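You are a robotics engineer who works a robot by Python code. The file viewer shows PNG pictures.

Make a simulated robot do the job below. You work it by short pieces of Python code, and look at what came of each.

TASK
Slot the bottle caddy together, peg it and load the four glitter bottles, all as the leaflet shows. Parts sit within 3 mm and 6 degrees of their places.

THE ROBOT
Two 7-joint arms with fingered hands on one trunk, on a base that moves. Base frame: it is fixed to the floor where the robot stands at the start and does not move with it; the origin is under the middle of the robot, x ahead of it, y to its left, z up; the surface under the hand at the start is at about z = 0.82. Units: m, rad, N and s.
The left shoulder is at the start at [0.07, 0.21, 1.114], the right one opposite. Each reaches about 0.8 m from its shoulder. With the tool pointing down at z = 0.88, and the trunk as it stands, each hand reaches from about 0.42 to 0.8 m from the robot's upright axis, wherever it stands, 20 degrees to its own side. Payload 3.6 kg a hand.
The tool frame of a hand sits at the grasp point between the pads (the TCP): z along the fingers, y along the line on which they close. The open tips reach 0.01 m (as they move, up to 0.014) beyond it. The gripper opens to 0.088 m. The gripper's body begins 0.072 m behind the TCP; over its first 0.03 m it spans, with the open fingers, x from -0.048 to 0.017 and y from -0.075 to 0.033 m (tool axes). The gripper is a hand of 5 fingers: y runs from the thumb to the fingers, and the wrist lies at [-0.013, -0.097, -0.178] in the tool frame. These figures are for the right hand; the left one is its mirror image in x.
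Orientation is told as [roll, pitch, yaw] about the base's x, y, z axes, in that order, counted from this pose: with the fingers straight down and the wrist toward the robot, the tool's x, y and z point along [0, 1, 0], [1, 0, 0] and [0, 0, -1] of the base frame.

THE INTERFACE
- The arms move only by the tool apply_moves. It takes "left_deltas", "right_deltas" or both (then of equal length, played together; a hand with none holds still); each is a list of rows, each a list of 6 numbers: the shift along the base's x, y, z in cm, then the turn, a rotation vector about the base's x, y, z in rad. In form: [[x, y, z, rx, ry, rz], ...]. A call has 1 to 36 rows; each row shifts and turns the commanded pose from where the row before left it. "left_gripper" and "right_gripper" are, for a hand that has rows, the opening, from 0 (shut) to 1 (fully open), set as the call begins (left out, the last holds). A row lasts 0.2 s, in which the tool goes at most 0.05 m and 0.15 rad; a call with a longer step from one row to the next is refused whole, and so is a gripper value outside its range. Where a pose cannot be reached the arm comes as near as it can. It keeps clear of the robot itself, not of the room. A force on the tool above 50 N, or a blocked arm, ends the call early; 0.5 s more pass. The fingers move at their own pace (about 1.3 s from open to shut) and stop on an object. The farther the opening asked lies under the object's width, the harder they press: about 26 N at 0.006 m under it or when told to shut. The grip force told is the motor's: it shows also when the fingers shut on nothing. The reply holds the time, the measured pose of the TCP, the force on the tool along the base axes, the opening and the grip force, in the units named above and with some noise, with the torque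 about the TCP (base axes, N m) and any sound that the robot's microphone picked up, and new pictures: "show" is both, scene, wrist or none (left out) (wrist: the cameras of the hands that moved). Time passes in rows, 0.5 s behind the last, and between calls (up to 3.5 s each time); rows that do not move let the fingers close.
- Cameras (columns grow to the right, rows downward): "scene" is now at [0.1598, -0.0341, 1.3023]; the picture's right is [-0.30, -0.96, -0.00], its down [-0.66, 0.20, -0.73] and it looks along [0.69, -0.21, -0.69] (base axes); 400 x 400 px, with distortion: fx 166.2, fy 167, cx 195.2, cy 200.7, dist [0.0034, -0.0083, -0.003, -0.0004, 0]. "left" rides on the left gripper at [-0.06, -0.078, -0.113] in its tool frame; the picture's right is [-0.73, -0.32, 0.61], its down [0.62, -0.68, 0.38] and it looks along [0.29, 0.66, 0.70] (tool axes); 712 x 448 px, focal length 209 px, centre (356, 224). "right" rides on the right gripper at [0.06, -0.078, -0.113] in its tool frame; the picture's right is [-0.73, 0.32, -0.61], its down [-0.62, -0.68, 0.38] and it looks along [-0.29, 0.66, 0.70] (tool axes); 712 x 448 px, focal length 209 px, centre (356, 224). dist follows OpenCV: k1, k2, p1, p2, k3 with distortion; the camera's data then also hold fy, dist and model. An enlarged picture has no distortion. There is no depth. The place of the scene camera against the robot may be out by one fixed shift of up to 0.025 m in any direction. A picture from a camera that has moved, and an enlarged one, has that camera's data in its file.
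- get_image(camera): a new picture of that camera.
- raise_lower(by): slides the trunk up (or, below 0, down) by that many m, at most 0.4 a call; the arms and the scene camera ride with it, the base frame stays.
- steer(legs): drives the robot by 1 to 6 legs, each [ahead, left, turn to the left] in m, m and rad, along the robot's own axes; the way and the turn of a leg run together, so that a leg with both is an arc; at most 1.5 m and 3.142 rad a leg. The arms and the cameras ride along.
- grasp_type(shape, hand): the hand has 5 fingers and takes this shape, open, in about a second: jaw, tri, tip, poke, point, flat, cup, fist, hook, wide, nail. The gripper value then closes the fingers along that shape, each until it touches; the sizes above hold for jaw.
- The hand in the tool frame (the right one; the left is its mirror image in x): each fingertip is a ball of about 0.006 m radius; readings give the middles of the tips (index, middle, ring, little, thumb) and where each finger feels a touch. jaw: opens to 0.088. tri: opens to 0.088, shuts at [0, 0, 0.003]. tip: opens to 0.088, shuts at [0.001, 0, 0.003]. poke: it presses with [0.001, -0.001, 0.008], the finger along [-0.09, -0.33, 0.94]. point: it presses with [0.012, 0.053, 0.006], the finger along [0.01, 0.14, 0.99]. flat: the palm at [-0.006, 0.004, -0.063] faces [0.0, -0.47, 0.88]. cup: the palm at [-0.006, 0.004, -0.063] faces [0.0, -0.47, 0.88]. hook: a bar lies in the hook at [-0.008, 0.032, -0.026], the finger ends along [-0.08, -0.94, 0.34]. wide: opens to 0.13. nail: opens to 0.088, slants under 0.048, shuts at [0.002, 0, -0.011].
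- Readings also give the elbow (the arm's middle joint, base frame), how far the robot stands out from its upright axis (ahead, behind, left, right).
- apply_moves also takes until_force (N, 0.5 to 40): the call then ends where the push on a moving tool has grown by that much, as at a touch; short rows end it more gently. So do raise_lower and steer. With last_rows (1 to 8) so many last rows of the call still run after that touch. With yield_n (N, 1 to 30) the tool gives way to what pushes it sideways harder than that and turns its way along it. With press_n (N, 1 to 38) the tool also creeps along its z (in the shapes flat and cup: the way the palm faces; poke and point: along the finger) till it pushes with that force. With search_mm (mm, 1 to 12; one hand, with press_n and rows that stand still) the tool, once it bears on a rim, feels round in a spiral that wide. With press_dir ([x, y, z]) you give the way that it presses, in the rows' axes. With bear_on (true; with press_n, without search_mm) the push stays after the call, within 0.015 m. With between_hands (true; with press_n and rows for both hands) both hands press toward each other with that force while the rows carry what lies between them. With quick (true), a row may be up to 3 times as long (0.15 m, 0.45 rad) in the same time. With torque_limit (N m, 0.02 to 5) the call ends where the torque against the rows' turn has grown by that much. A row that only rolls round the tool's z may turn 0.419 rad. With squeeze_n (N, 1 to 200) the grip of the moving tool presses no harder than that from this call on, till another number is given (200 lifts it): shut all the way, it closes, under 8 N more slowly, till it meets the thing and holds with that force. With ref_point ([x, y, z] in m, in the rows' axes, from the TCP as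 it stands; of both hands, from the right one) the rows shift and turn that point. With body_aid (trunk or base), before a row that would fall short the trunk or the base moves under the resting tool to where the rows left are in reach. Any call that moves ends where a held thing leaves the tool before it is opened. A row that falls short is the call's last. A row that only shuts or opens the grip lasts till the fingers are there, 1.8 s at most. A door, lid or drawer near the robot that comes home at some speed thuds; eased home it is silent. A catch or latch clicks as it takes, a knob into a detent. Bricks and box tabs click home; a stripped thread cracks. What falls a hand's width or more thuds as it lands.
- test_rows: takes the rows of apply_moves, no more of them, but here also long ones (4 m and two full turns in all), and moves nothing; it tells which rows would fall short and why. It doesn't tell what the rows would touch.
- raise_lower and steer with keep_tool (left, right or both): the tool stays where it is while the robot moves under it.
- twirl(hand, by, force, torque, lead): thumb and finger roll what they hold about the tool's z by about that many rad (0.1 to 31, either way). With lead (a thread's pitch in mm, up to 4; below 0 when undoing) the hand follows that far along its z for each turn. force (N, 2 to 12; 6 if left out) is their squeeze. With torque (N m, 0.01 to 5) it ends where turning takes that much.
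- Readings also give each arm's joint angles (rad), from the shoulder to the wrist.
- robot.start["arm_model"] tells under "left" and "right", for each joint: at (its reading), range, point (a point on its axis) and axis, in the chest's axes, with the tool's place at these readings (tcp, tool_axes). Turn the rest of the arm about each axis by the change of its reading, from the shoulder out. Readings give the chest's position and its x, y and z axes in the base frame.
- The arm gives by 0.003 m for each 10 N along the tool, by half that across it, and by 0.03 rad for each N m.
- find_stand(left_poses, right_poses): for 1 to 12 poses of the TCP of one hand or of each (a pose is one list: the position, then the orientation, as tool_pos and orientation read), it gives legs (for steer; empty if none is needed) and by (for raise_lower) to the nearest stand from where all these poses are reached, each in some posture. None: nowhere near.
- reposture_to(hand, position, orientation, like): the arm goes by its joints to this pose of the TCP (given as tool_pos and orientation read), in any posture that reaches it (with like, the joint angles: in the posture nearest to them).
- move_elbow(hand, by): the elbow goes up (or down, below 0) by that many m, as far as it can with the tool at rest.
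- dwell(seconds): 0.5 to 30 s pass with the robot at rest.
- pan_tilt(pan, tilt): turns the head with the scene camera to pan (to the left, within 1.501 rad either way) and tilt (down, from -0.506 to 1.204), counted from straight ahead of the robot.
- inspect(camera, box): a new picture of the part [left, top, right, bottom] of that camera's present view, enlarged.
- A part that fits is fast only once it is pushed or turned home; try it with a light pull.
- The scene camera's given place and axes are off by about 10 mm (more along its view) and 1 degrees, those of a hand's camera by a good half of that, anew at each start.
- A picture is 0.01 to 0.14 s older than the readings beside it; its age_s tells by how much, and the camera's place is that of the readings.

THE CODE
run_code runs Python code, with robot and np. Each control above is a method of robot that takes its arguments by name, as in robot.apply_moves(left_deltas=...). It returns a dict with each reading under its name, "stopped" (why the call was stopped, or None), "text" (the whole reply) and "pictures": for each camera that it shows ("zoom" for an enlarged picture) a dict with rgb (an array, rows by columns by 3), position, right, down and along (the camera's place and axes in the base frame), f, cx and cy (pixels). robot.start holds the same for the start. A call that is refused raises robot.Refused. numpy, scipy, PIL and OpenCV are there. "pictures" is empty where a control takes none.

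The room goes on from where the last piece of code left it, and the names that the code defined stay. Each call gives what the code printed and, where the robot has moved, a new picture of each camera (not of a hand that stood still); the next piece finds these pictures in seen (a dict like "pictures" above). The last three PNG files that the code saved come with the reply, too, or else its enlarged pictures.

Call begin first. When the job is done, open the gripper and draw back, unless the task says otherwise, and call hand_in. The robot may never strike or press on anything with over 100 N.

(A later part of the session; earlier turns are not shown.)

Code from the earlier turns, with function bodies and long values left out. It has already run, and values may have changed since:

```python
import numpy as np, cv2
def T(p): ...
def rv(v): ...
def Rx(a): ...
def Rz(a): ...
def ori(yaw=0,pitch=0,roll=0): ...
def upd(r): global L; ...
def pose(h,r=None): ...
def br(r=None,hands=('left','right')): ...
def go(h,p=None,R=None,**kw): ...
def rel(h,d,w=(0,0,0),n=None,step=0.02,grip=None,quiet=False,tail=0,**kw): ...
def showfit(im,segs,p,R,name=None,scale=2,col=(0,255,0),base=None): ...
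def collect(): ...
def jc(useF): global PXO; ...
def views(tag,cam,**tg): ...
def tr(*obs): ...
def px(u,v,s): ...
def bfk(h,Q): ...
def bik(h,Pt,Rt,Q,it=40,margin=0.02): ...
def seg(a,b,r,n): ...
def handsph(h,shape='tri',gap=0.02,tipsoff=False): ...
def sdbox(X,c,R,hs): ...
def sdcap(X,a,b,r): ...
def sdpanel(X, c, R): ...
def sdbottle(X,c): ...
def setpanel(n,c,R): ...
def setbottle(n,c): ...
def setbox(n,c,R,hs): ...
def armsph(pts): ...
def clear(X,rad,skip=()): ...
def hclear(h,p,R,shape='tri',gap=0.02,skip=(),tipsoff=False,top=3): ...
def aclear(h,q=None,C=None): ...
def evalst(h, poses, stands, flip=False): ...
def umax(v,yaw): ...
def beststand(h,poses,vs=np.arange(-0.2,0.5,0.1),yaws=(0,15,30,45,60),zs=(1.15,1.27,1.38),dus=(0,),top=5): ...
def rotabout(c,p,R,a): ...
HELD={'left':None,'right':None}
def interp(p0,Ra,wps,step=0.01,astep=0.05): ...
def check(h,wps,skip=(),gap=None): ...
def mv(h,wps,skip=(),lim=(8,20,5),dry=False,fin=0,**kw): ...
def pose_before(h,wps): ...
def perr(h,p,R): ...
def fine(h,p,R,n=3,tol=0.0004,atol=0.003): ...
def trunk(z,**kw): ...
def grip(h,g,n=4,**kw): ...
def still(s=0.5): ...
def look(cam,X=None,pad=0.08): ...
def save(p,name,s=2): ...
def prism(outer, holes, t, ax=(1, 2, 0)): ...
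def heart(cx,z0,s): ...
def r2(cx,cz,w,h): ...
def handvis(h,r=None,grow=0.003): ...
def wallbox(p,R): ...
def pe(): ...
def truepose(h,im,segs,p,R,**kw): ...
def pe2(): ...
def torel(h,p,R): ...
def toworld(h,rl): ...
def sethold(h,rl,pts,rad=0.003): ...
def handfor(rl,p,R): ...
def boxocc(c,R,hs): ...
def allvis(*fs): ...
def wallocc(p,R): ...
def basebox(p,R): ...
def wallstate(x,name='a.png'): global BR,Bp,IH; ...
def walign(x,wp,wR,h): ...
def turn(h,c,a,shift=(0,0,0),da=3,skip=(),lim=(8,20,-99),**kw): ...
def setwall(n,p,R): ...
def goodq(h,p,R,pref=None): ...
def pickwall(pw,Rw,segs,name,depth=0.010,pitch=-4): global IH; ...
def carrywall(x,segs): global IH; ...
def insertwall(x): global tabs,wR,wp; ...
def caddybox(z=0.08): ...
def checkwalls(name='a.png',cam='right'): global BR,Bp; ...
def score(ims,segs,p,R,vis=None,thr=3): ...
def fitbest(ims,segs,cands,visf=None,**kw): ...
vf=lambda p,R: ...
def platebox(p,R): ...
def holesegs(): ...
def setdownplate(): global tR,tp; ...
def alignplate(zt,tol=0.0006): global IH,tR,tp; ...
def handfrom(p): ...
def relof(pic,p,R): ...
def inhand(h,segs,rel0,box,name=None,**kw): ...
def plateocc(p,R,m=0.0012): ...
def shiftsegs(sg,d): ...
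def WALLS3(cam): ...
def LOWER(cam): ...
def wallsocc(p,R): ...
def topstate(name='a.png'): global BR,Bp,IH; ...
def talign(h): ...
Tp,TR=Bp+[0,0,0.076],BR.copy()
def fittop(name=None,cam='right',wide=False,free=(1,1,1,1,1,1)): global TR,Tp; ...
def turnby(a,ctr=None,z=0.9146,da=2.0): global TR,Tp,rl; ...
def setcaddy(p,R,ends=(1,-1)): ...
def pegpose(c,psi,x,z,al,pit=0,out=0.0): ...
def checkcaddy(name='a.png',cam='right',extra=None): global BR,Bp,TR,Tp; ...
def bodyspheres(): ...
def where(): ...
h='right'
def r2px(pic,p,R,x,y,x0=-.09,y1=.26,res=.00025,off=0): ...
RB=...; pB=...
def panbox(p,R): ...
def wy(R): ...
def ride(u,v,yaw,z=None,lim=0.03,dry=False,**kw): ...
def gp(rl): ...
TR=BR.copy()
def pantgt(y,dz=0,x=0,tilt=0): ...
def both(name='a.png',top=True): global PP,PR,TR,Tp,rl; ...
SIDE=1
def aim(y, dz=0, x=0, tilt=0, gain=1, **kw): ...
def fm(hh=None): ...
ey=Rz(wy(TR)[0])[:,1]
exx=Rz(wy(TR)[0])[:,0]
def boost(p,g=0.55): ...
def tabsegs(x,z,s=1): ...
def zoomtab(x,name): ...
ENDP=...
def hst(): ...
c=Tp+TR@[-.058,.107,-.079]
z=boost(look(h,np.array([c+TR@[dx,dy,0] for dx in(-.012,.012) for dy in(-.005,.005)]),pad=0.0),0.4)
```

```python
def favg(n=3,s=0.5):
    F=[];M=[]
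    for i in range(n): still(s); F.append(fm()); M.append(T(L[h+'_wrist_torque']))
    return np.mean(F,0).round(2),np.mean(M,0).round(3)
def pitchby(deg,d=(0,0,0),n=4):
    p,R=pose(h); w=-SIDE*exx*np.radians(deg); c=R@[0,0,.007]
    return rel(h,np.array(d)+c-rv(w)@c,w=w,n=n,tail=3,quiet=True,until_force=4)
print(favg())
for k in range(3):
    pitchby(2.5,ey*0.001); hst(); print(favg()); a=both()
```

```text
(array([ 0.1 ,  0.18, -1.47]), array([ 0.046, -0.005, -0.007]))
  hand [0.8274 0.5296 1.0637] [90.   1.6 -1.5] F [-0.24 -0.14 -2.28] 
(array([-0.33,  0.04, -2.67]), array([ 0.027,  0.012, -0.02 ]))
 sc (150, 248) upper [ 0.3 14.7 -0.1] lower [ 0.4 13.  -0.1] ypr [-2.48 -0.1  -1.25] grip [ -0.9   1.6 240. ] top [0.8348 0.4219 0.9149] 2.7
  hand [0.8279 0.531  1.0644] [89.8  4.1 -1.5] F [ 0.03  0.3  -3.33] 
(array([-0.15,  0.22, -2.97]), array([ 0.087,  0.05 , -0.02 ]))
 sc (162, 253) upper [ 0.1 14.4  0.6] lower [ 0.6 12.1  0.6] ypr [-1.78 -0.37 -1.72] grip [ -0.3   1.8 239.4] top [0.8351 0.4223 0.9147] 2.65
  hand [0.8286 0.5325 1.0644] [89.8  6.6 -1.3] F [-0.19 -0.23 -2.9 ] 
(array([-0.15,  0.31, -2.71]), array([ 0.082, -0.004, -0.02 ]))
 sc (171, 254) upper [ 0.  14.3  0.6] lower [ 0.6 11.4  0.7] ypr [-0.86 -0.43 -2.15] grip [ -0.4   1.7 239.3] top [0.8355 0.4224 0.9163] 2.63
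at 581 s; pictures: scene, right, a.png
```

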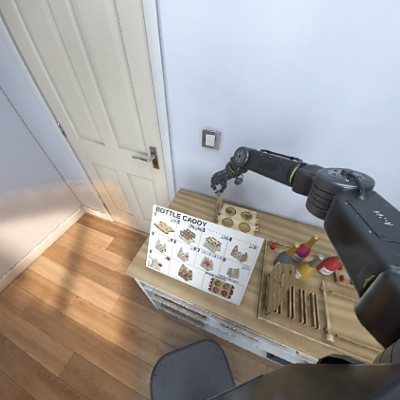

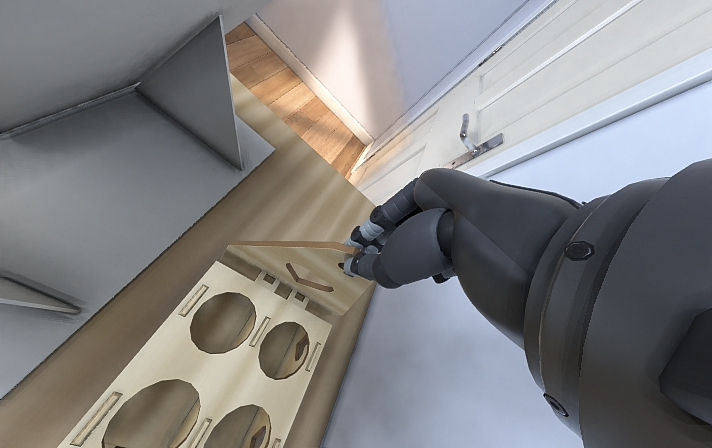

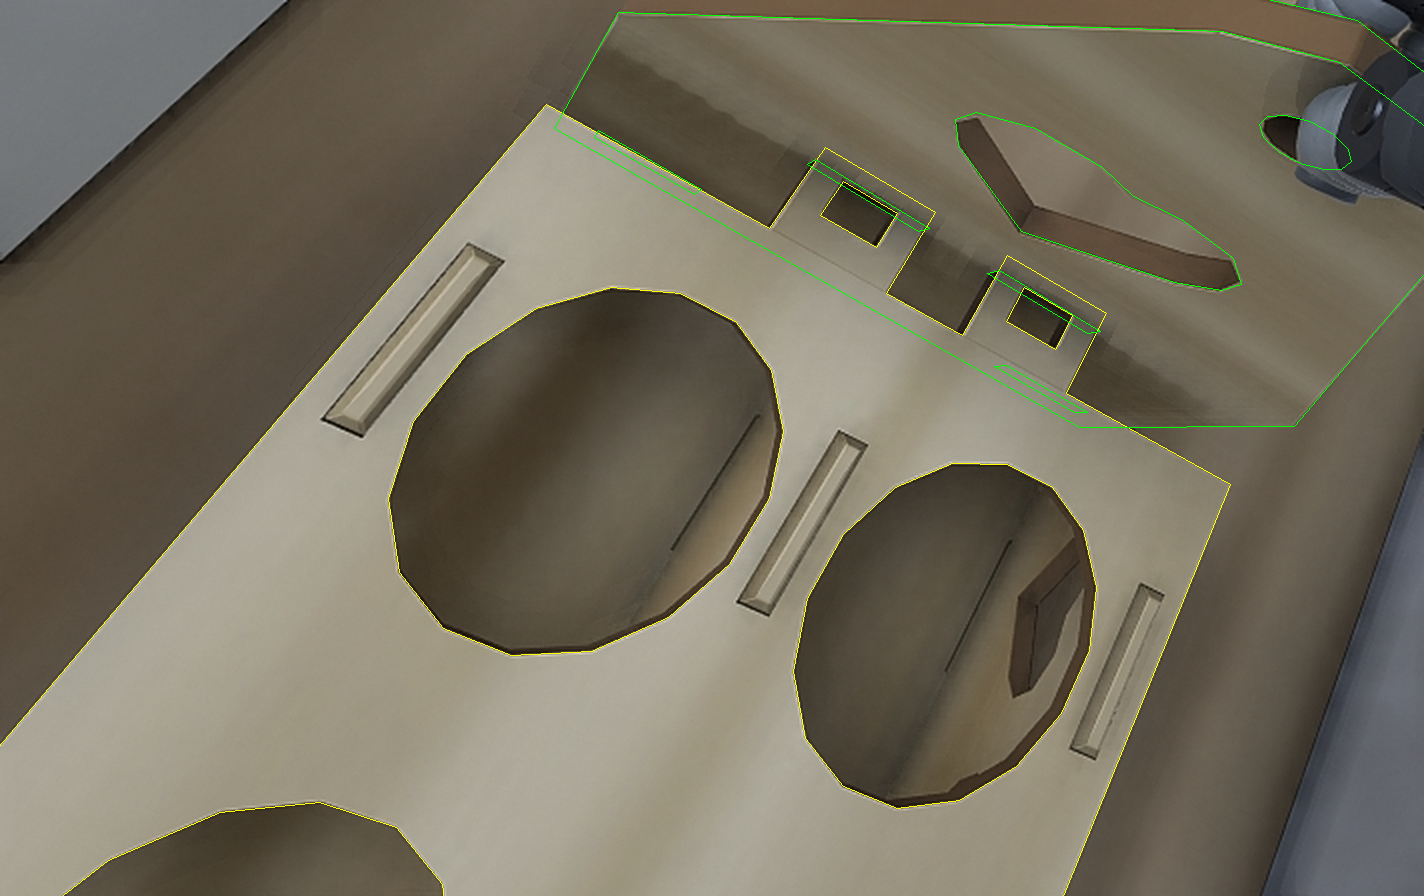

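```python
def stepin(dy,ft=-1.35):
    f=fm()[2]; dz=float(np.clip((f-ft)*0.0003,-0.0005,0.0005))
    rel(h,-SIDE*ey*dy+[0,0,dz],n=4,tail=4,quiet=True,until_force=4); hst(); return both()
for k in range(3): a=stepin(0.004)
```

```text
hand [0.8274 0.5286 1.0637] [89.8  6.6 -1.4] F [-0.06  0.38 -2.41] 
 sc (205, 232) upper [-0.2  8.8  0.5] lower [0.1 4.9 0.6] ypr [ 0.14 -0.19 -2.93] grip [ -0.8   1.5 239.2] top [0.8358 0.4221 0.9153] 2.72
  hand [0.8269 0.5245 1.064 ] [89.8  6.6 -1.3] F [-0.02  0.08 -1.23] 
 sc (201, 222) upper [-0.3  4.6  0.5] lower [-0.1  0.8  0.6] ypr [ 0.07 -0.15 -2.89] grip [ -0.8   1.6 239.1] top [0.8337 0.4222 0.915 ] 2.83
  hand [0.8274 0.5218 1.0631] [89.8  6.6 -1.4] F [-0.46  0.23 -0.35] 
 sc (203, 218) upper [-0.3  3.4  0.6] lower [-0.1  0.7  0.6] ypr [ 0.08 -0.17 -2.02] grip [ -0.7   1.5 239. ] top [0.8348 0.422  0.9165] 2.74
at 587 s; pictures: scene, right, a.png
```

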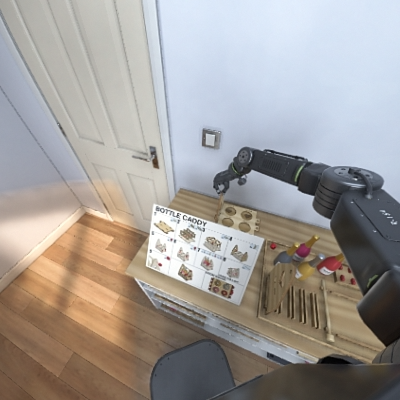

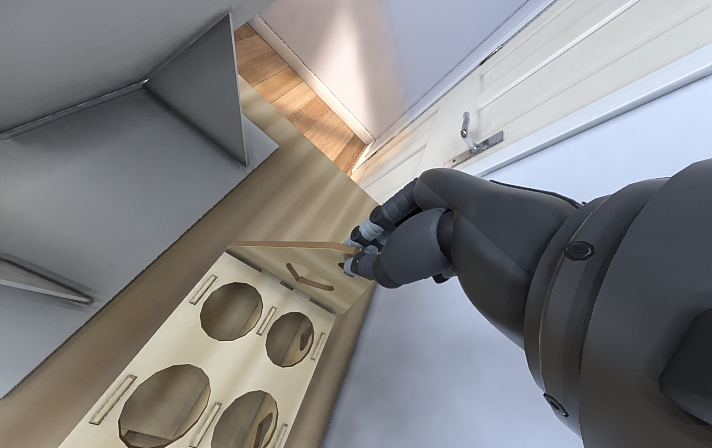

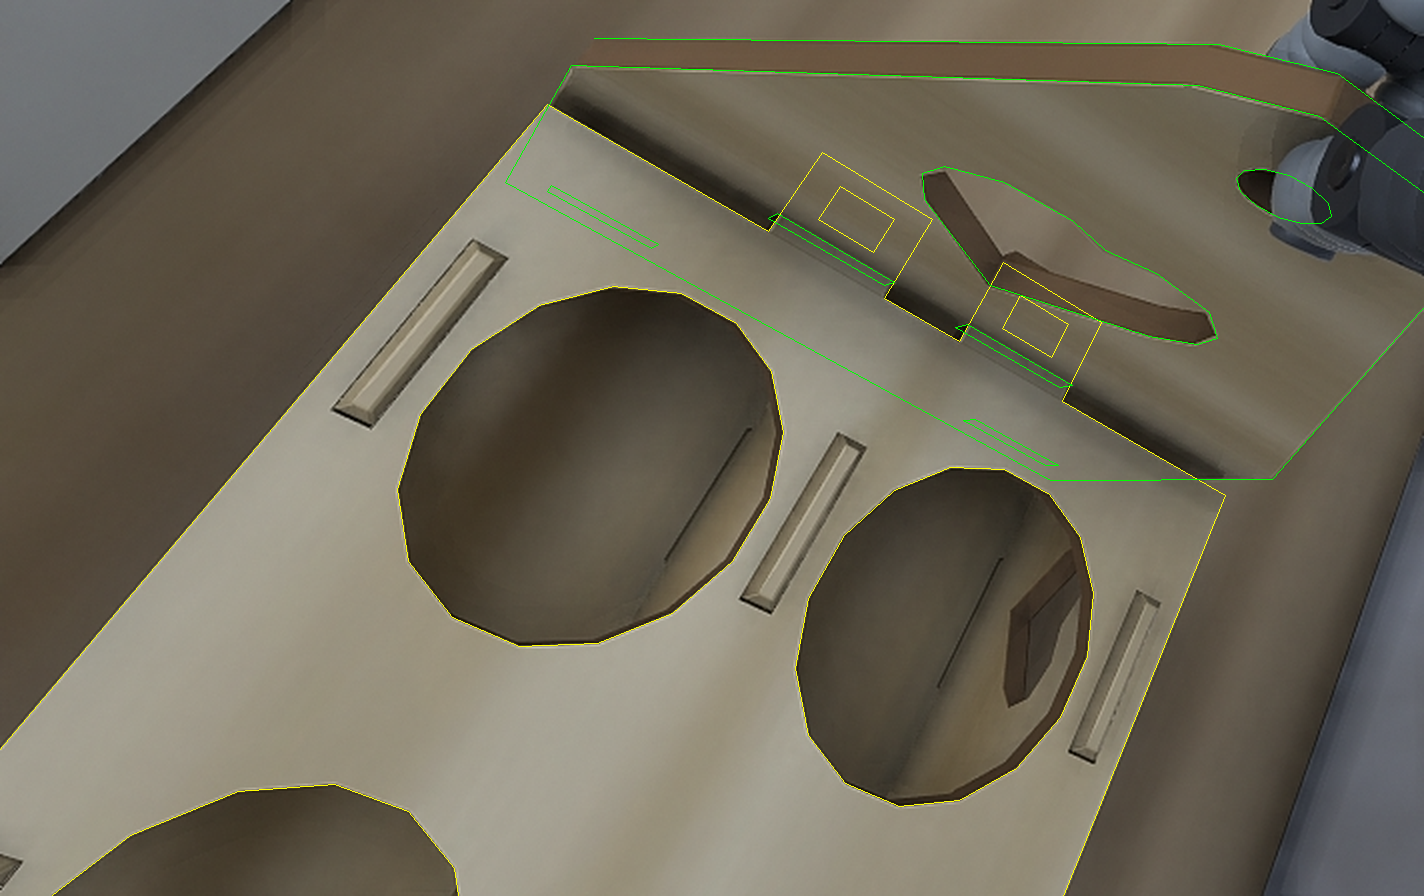

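```python
a=stepin(0.0035,-0.5); a=stepin(0.003,-0.5)
```

```text
hand [0.8276 0.5173 1.065 ] [89.8  6.6 -1.4] F [ 0.05  0.62 -1.41] 
 sc (203, 215) upper [-0.4  1.9  0.7] lower [-0.2  0.5  0.7] ypr [ 0.03 -0.08 -1.09] grip [ -0.6   1.4 239. ] top [0.8338 0.4224 0.9151] 2.86
  hand [0.8277 0.5145 1.0638] [89.8  6.6 -1.4] F [ 0.57  0.76 -0.27] 
 sc (194, 206) upper [-0.5  1.   0.8] lower [-0.3  0.5  0.8] ypr [ 0.06 -0.16 -0.36] grip [ -0.6   1.5 238.9] top [0.8346 0.4228 0.9149] 2.79
at 590 s; pictures: scene, right, a.png
```

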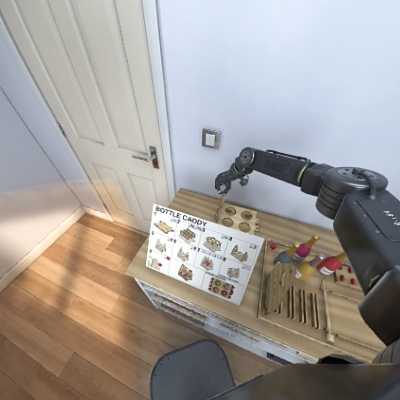

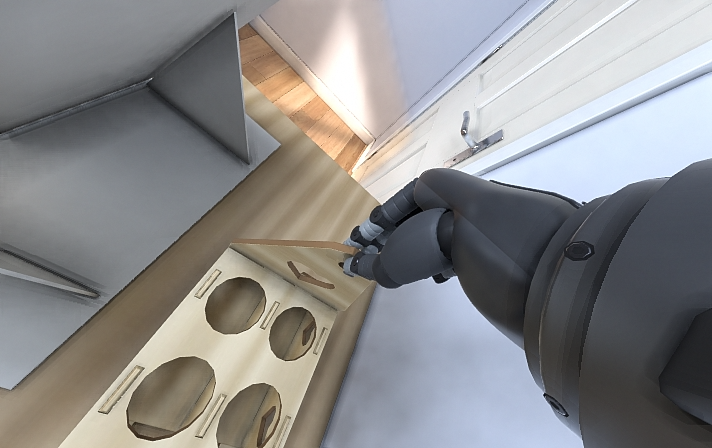

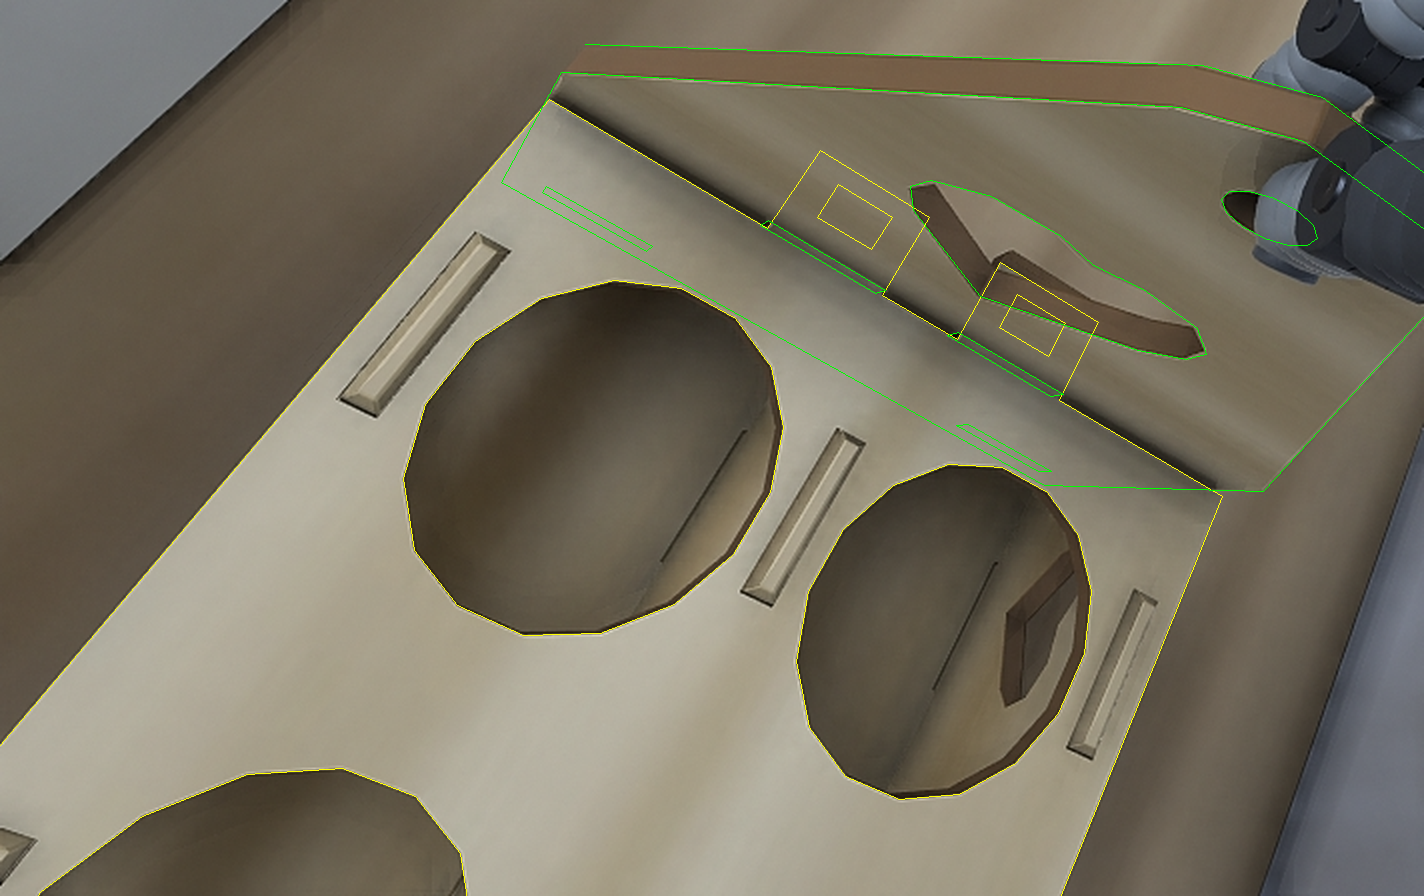

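```python
a=stepin(0.0015,-0.3)
grip(h,0.12,n=4,quiet=True); hst(); a=both()
grip(h,0.3,n=3,quiet=True)
rel(h,[0,0,0.03],n=4,tail=2,quiet=True,until_force=3); hst()
rl=torel(h,PP,PR); a=both()
```

```text
hand [0.8286 0.5125 1.0642] [89.8  6.6 -1.4] F [ 0.53  0.51 -0.23] 
 sc (193, 205) upper [-0.4  0.6  0.7] lower [-0.2  0.5  0.7] ypr [ 0.04 -0.19 -0.03] grip [ -0.5   1.5 239. ] top [0.8327 0.4229 0.9146] 2.72
  hand [0.8284 0.5125 1.0643] [89.8  6.7 -1.4] F [ 0.25  0.07 -0.03] 
 sc (192, 204) upper [-0.3  0.7  0.6] lower [-0.2  0.6  0.6] ypr [ 0.04 -0.11 -0.03] grip [ -1.    1.3 239.3] top [0.8331 0.4224 0.9154] 2.79
  hand [0.8281 0.5138 1.0928] [89.8  6.5 -1.4] F [-0.29  0.2  -0.4 ] 
 sc (211, 226) upper [-0.4  3.4  0.8] lower [-0.3  1.2  0.8] ypr [ 0.07 -0.07 -1.63] grip [ -1.2  -6.3 268.8] top [0.8345 0.4225 0.9149] 2.89
at 597 s; pictures: scene, right, a.png
```

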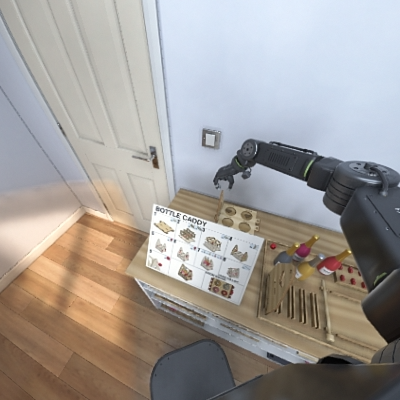

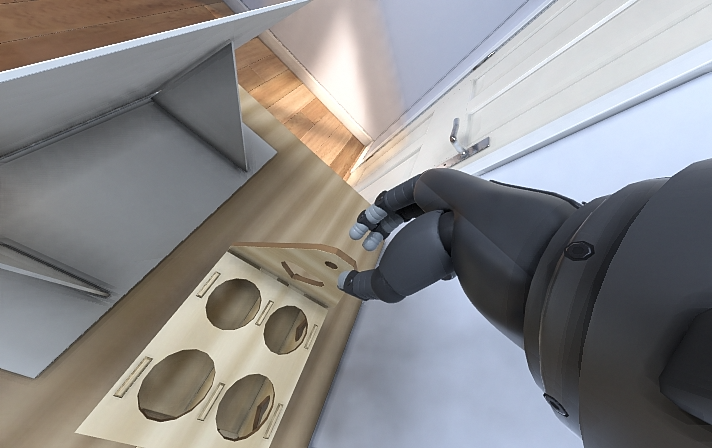

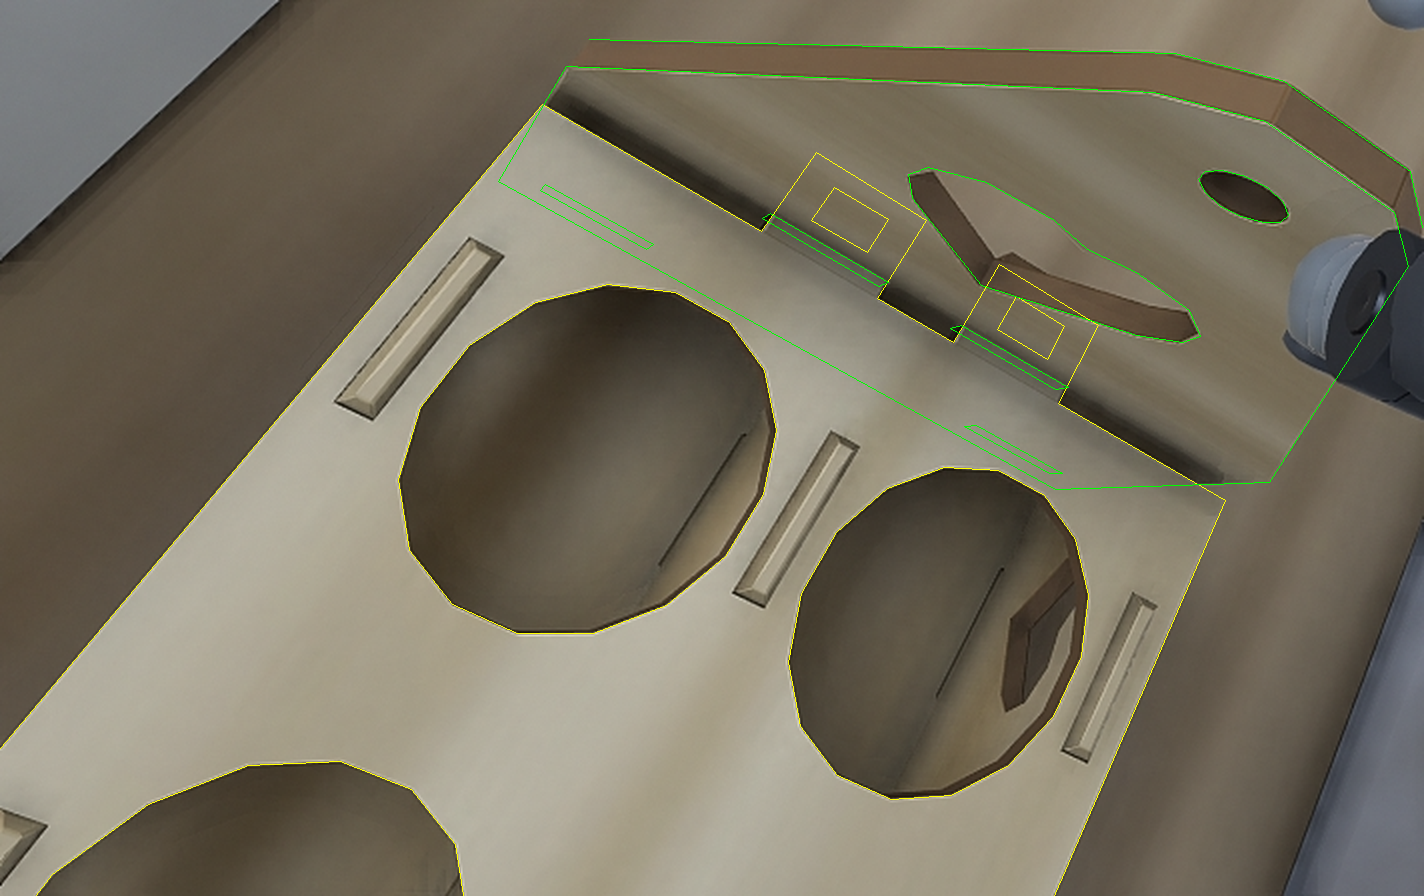

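```python
for i in range(3):
    still(1.5); rl=torel(h,PP,PR); a=both()
```

```text
sc (208, 226) upper [-0.4  3.4  0.7] lower [-0.3  1.2  0.8] ypr [ 0.06 -0.07 -1.63] grip [ -1.1  -6.4 268.6] top [0.8345 0.4224 0.915 ] 2.89
 sc (210, 226) upper [-0.4  3.4  0.8] lower [-0.3  1.2  0.8] ypr [ 0.06 -0.08 -1.63] grip [ -1.1  -6.4 268.6] top [0.8345 0.4224 0.915 ] 2.89
 sc (210, 226) upper [-0.4  3.4  0.8] lower [-0.3  1.2  0.8] ypr [ 0.07 -0.07 -1.63] grip [ -1.1  -6.4 268.6] top [0.8345 0.4224 0.915 ] 2.89
at 601 s; pictures: scene, a.png
```

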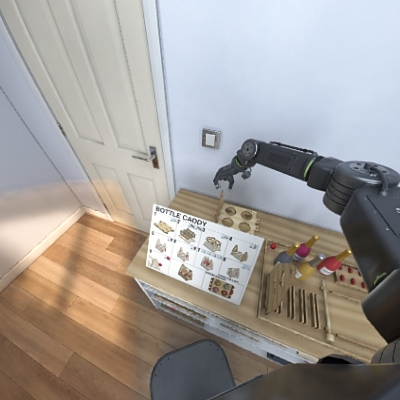

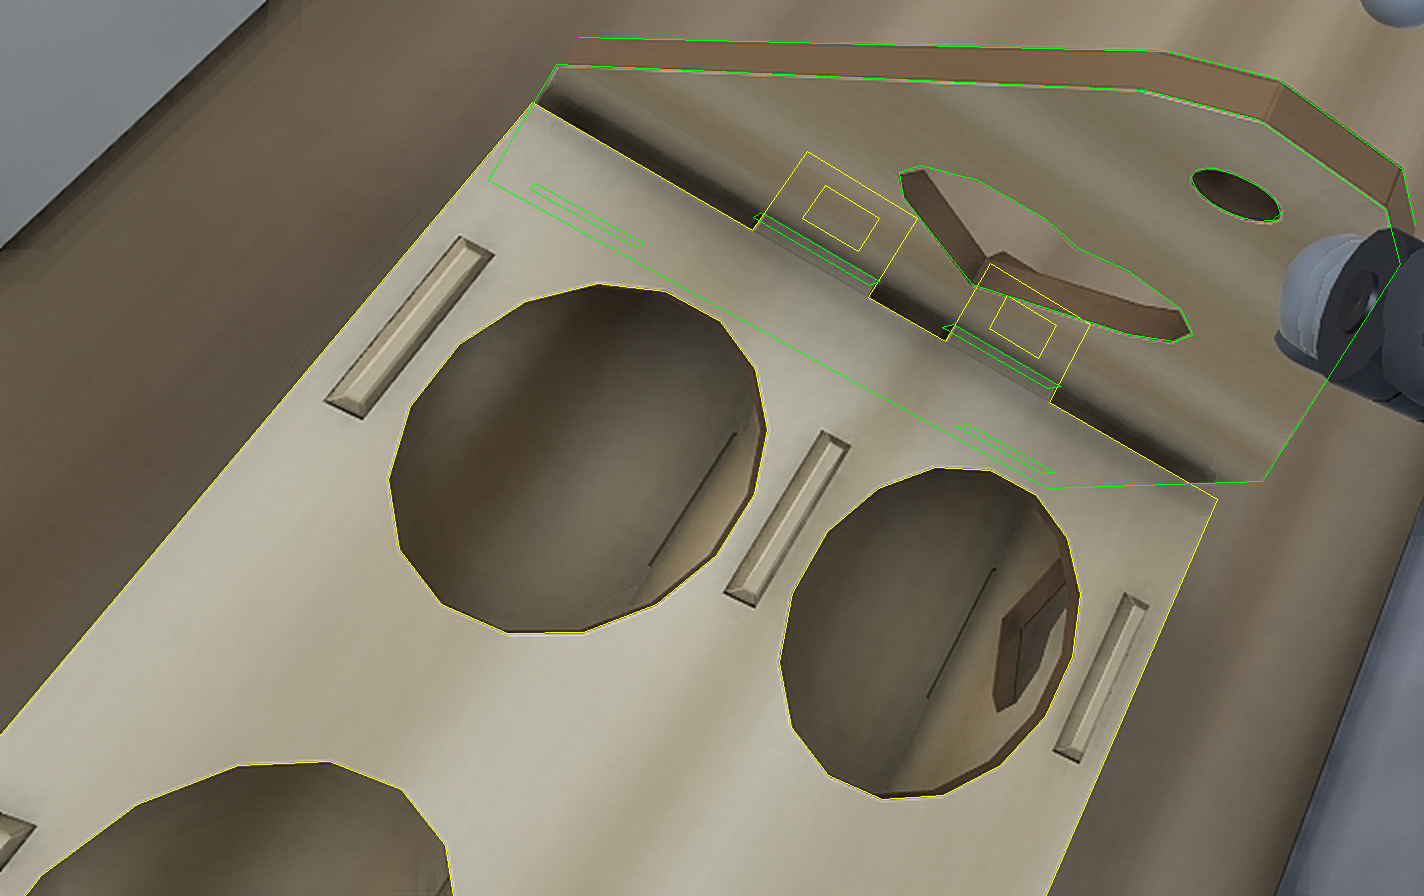

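```python
HELD[h]=None
grip(h,0.55,n=4,quiet=True); print(L['right_finger_gap'],L['right_fingertips'])
rel(h,[0,0,-0.027]-ey*0.008,n=5,tail=2,quiet=True,until_force=3); rl=torel(h,PP,PR); a=both()
def nudge(d):
    global rl
    rel(h,-SIDE*ey*d,n=max(2,int(d/0.001)),tail=3,quiet=True,until_force=1.5); hst(); rl=torel(h,PP,PR); return both()
a=nudge(0.008); a=nudge(0.003)
```

```text
0.0476 [[0.0081, 0.0301, 0.0041], [-0.0081, 0.0298, 0.0024], [-0.0208, -0.0059, -0.0468], [-0.0307, -0.0074, -0.0525], [0.0007, -0.0306, 0.0033]]
 sc (169, 193) upper [-0.2  3.2  1.2] lower [0.3 1.1 1.2] ypr [-0.02 -0.36 -1.6 ] grip [ -0.9 -13.7 241.1] top [0.8347 0.4222 0.9152] 2.75
  hand [0.8283 0.4971 1.0662] [89.7  6.6 -1.4] F [-0.19 -0.17 -0.16] 
 sc (164, 189) upper [-0.4  0.7 -0.4] lower [-0.5  0.2 -0.4] ypr [-0.11  0.07 -0.35] grip [ -2.2 -15.9 242.7] top [0.835  0.4223 0.9156] 2.83
  hand [0.8284 0.4936 1.0661] [89.7  6.6 -1.4] F [-0.07 -0.34 -0.01] 
 sc (170, 189) upper [-0.3  0.4  1. ] lower [0.  0.6 1. ] ypr [ 0.   -0.24  0.11] grip [ -1.5 -17.  241.7] top [0.834  0.4219 0.9155] 2.82
at 608 s; pictures: scene, right, a.png
```

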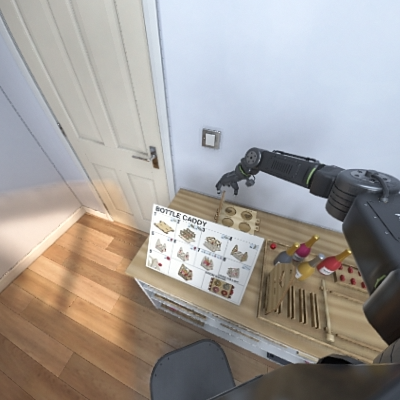

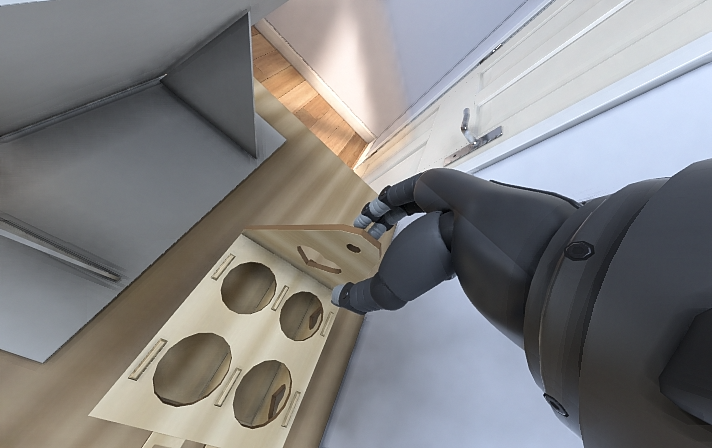

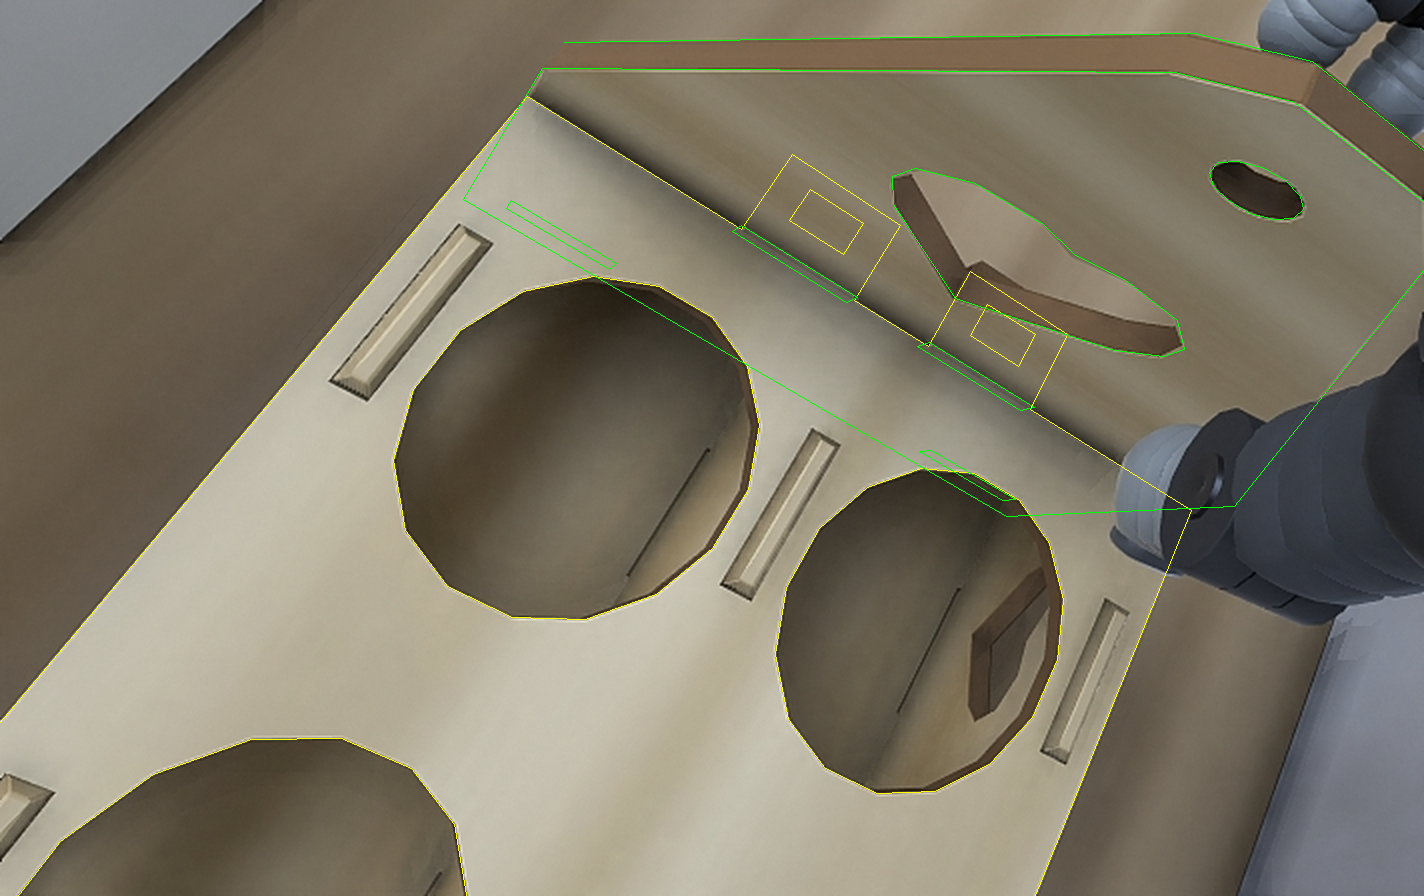

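```python
rel(h,ey*0.012,n=6,tail=4,quiet=True,until_force=2); rl=torel(h,PP,PR); a=both()
rel(h,[0,0,0.04],n=6,tail=4,quiet=True,until_force=2); still(1); rl=torel(h,PP,PR); a=both()
```

```text
sc (170, 181) upper [-0.2  0.3  1.5] lower [0.2 0.6 1.5] ypr [-0.01 -0.34  0.22] grip [ -1.4  -4.9 240.7] top [0.8357 0.4226 0.9152] 2.78
 sc (193, 202) upper [-0.4  0.6 -0. ] lower [-0.5  0.6 -0. ] ypr [ 0.05  0.09 -0.06] grip [ -2.   -5.7 282.5] top [0.8335 0.4218 0.9138] 2.72
at 614 s; pictures: scene, right, a.png
```

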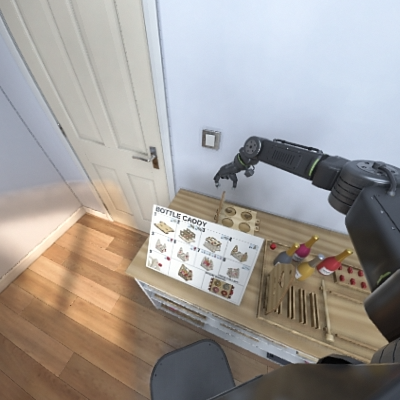

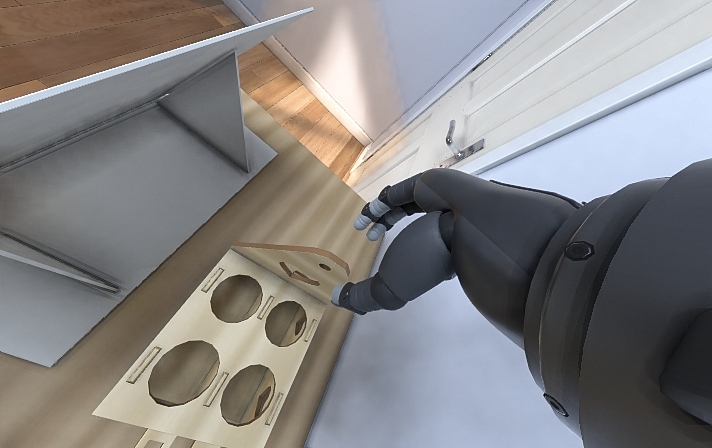

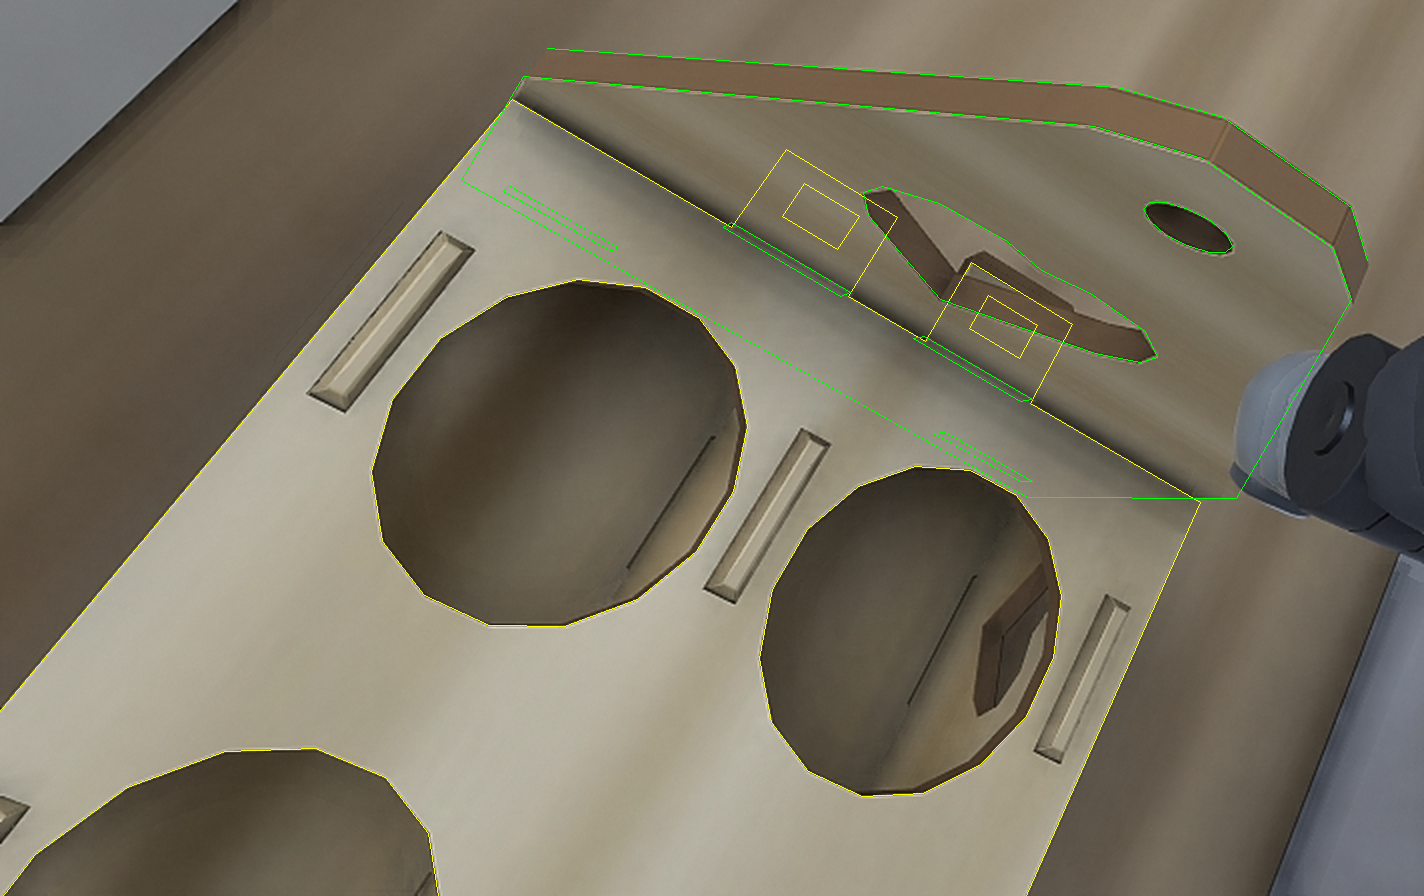

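```python
Tp=np.array([0.8343,0.4223,0.915]); TR=Rz(2.78); Bp=Tp-[0,0,.076]; BR=TR.copy()
setcaddy(Bp,BR,(1,))
setbox('tabsL',Bp+BR@[0,.097,.035],BR,[.071,.012,.041]); setbox('tabsR',Bp+BR@[0,-.097,.035],BR,[.071,.012,.041])
mv(h,[([0.82,0.505,1.2],ori(91,0,0)),([0.76,0.505,1.30],ori(91,-4,0))])
ride(0.025,0.15,10,1.34)
```

```text
check {'hand': (40, 'EL', 29), 'arm': (148, 'wall'), 'held': (999,), 'margin': 0.31, 'err': 0.0001, 'q': array([ 1.65,  1.08, -1.46,  1.55,  1.91, -1.1 , -0.46])} 
t=616.3 stop=None baseT=(0.154,0.351,39.6) chest_z=1.3974
 right: p=[0.7596 0.5055 1.3013] ypr=[91.4 -4.  -0.2] F=[ 0.6 -0.4  0. ] M=[ 0.   -0.01  0.  ] gap=0.0474 gf=0.0 el=[0.634 0.145 1.409] q=[ 1.62  1.07 -1.4   1.55  1.89 -1.14 -0.46]
  arm clear (209, 'wall')
ride ((0.12, 'EL'), ('z', 't', 'r'))
t=621.9 stop=None baseT=(0.019,0.150,9.7) chest_z=1.337
 right: p=[ 0.6292 -0.0175  1.2444] ypr=[61.9 -3.8 -0.1] F=[ 0.1  0.8 -0.1] M=[ 0.04  0.02 -0.01] gap=0.0474 gf=0.2 el=[ 0.342 -0.267  1.355] q=[ 1.66  1.07 -1.45  1.54  1.92 -1.13 -0.47]
at 622 s; pictures: scene, right, left
```

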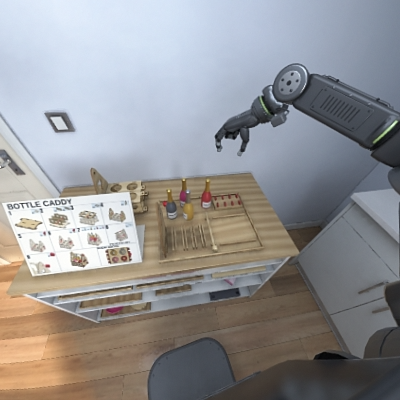

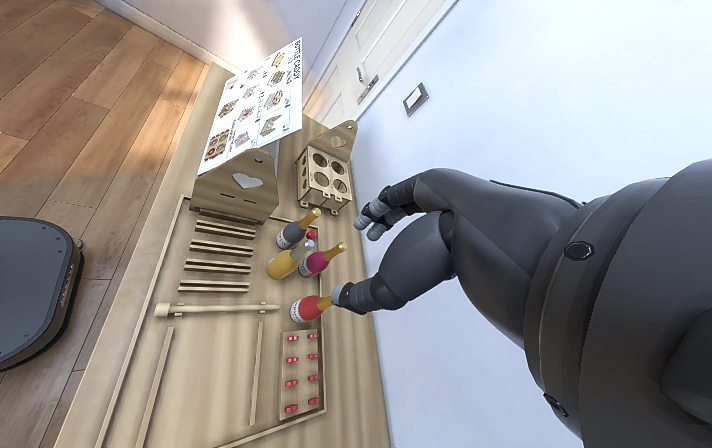

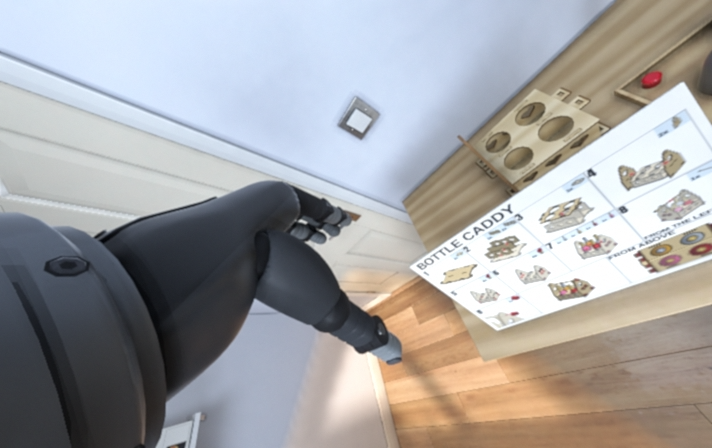

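```python
Rg=ori(91.3,-5,0)
mv(h,[([0.586,0.2,1.18],Rg),([0.586,0.226,1.11],Rg)],grip=0.25)
a=look(h,panbox(pB,RB),pad=0.05)
pB,RB=fitbest([a],ENDP,[(pB,Rz(1.3)@Rx(t)) for t in(-2,0,2)],lambda p,R:handvis(h),thr=3)
showfit(a,ENDP,pB,RB,'a.png')
```

```text
check {'hand': (32, 'endB', 40), 'arm': (190, 'endB'), 'held': (999,), 'margin': 0.29, 'err': 0.0001, 'q': array([ 1.42,  0.51, -1.51,  1.37,  1.91, -0.93, -0.73])} 
t=625.5 stop=None baseT=(0.019,0.150,9.7) chest_z=1.3337
 right: p=[0.5859 0.2265 1.1088] ypr=[91.1 -5.  -0.1] F=[-0.6 -0.9  0. ] M=[-0.01 -0.01  0.04] gap=0.0218 gf=0.0 el=[ 0.422 -0.122  1.294] q=[ 1.42  0.52 -1.5   1.38  1.9  -0.93 -0.72]
  arm clear (188, 'endB')
 best (313, 413) [0.5879 0.2262 0.8228] [ 1.24  0.04 -0.06]
at 625 s; pictures: scene, right, a.png
```

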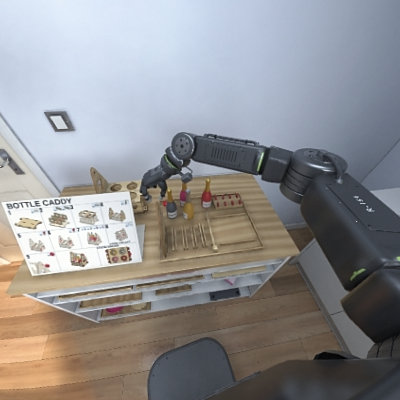

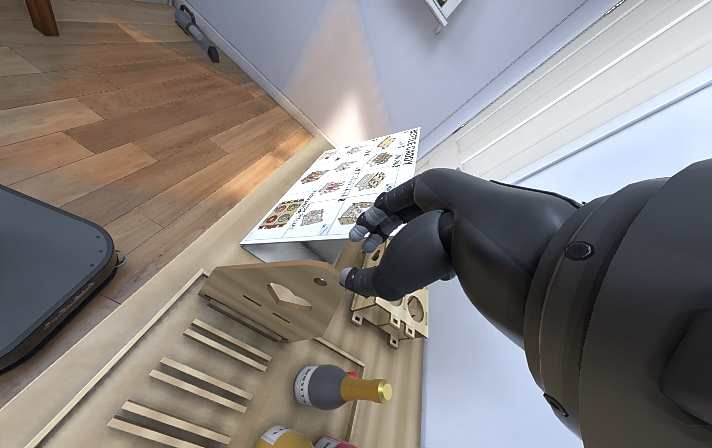

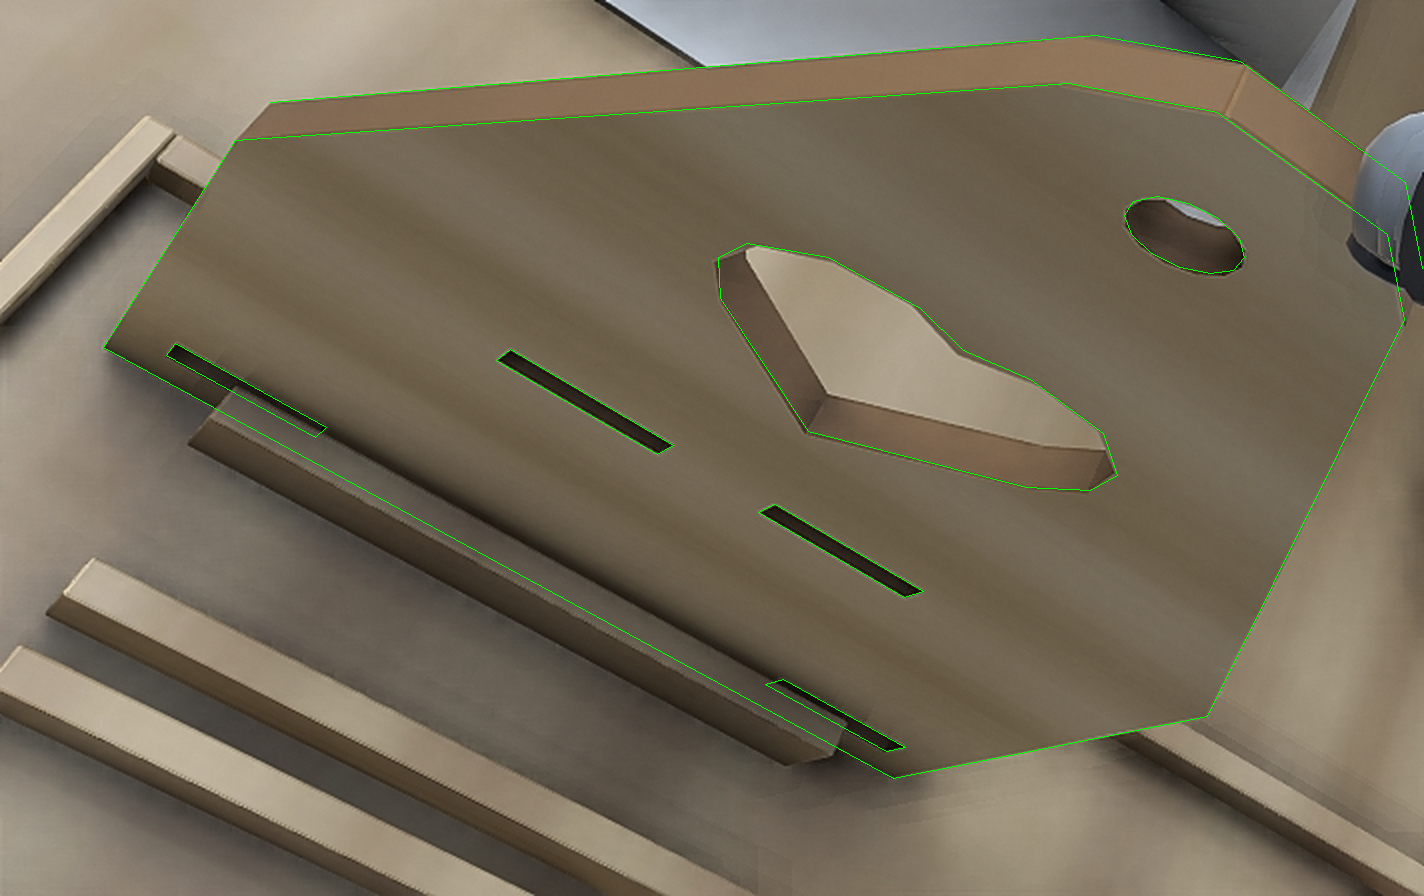

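```python
G=pB+RB@[-0.001,0.0008,.2395]; pg=G-Rg@[0,0,.007]
r=go(h,pg,Rg,step=0.005,until_force=3,quiet=True); still(0.5); hst()
rl=inhand(h,ENDP,torel(h,pB,RB),panbox); print(gp(rl))
e=gp(rl)
assert abs(e[2]-239.5)<2 and abs(e[0]+1)<2.5 and abs(e[1])<3
grip(h,0.0,n=5,squeeze_n=200,quiet=True)
rl=inhand(h,ENDP,rl,panbox); print(gp(rl))
rel(h,[0,0,0.035],n=8,tail=3,until_force=5)
rl=inhand(h,ENDP,rl,panbox,'a.png'); print(gp(rl))
```

```text
hand [0.5867 0.226  1.0696] [91.6 -4.9 -0.1] F [-0.12  0.22  0.04] 
 in hand (293, 390) [ -0.8 -20.7 245.4] change [ 0.2  0.3 -0.5] [ 0.06 -0.15 -0.06] world [0.5879 0.2271 0.822 ] [ 1.3 -0.  -0.1]
[ -0.5  -0.3 239.3]
 in hand (286, 387) [  0.3 -21.1 244.7] change [ 1.1 -0.4 -0.7] [0.11 0.35 0.29] world [0.5869 0.2266 0.8225] [ 1.   0.3 -0.1]
[ -1.   -0.3 238.6]
t=632.4 stop=None baseT=(0.019,0.150,9.7) chest_z=1.334
 right: p=[0.5867 0.2262 1.1047] ypr=[91.6 -4.9 -0.1] F=[ 0.6  0.2 -2.3] M=[ 0.02 -0.01  0.02] gap=0.0014 gf=25.9 el=[ 0.422 -0.118  1.292] q=[ 1.41  0.51 -1.5   1.37  1.9  -0.94 -0.74]
  | left_mean force: [-0.16, -0.02, 0.22]
  | right_mean force: [-0.13, -0.68, -1.19]
  | right_touch: [[0.0064, 0.0027, 0.0028], [-0.0066, 0.0022, 0.0021], -, -, [-0.0004, -0.0045, 0.0026]]
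 in hand (332, 390) [  1.8 -23.  244.6] change [ 1.5 -1.8 -0.1] [0.47 0.33 0.94] world [0.5865 0.2232 0.8582] [ 0.1  0.6 -0.7]
[ -1.2  -0.4 238.7]
at 632 s; pictures: scene, right, a.png
```

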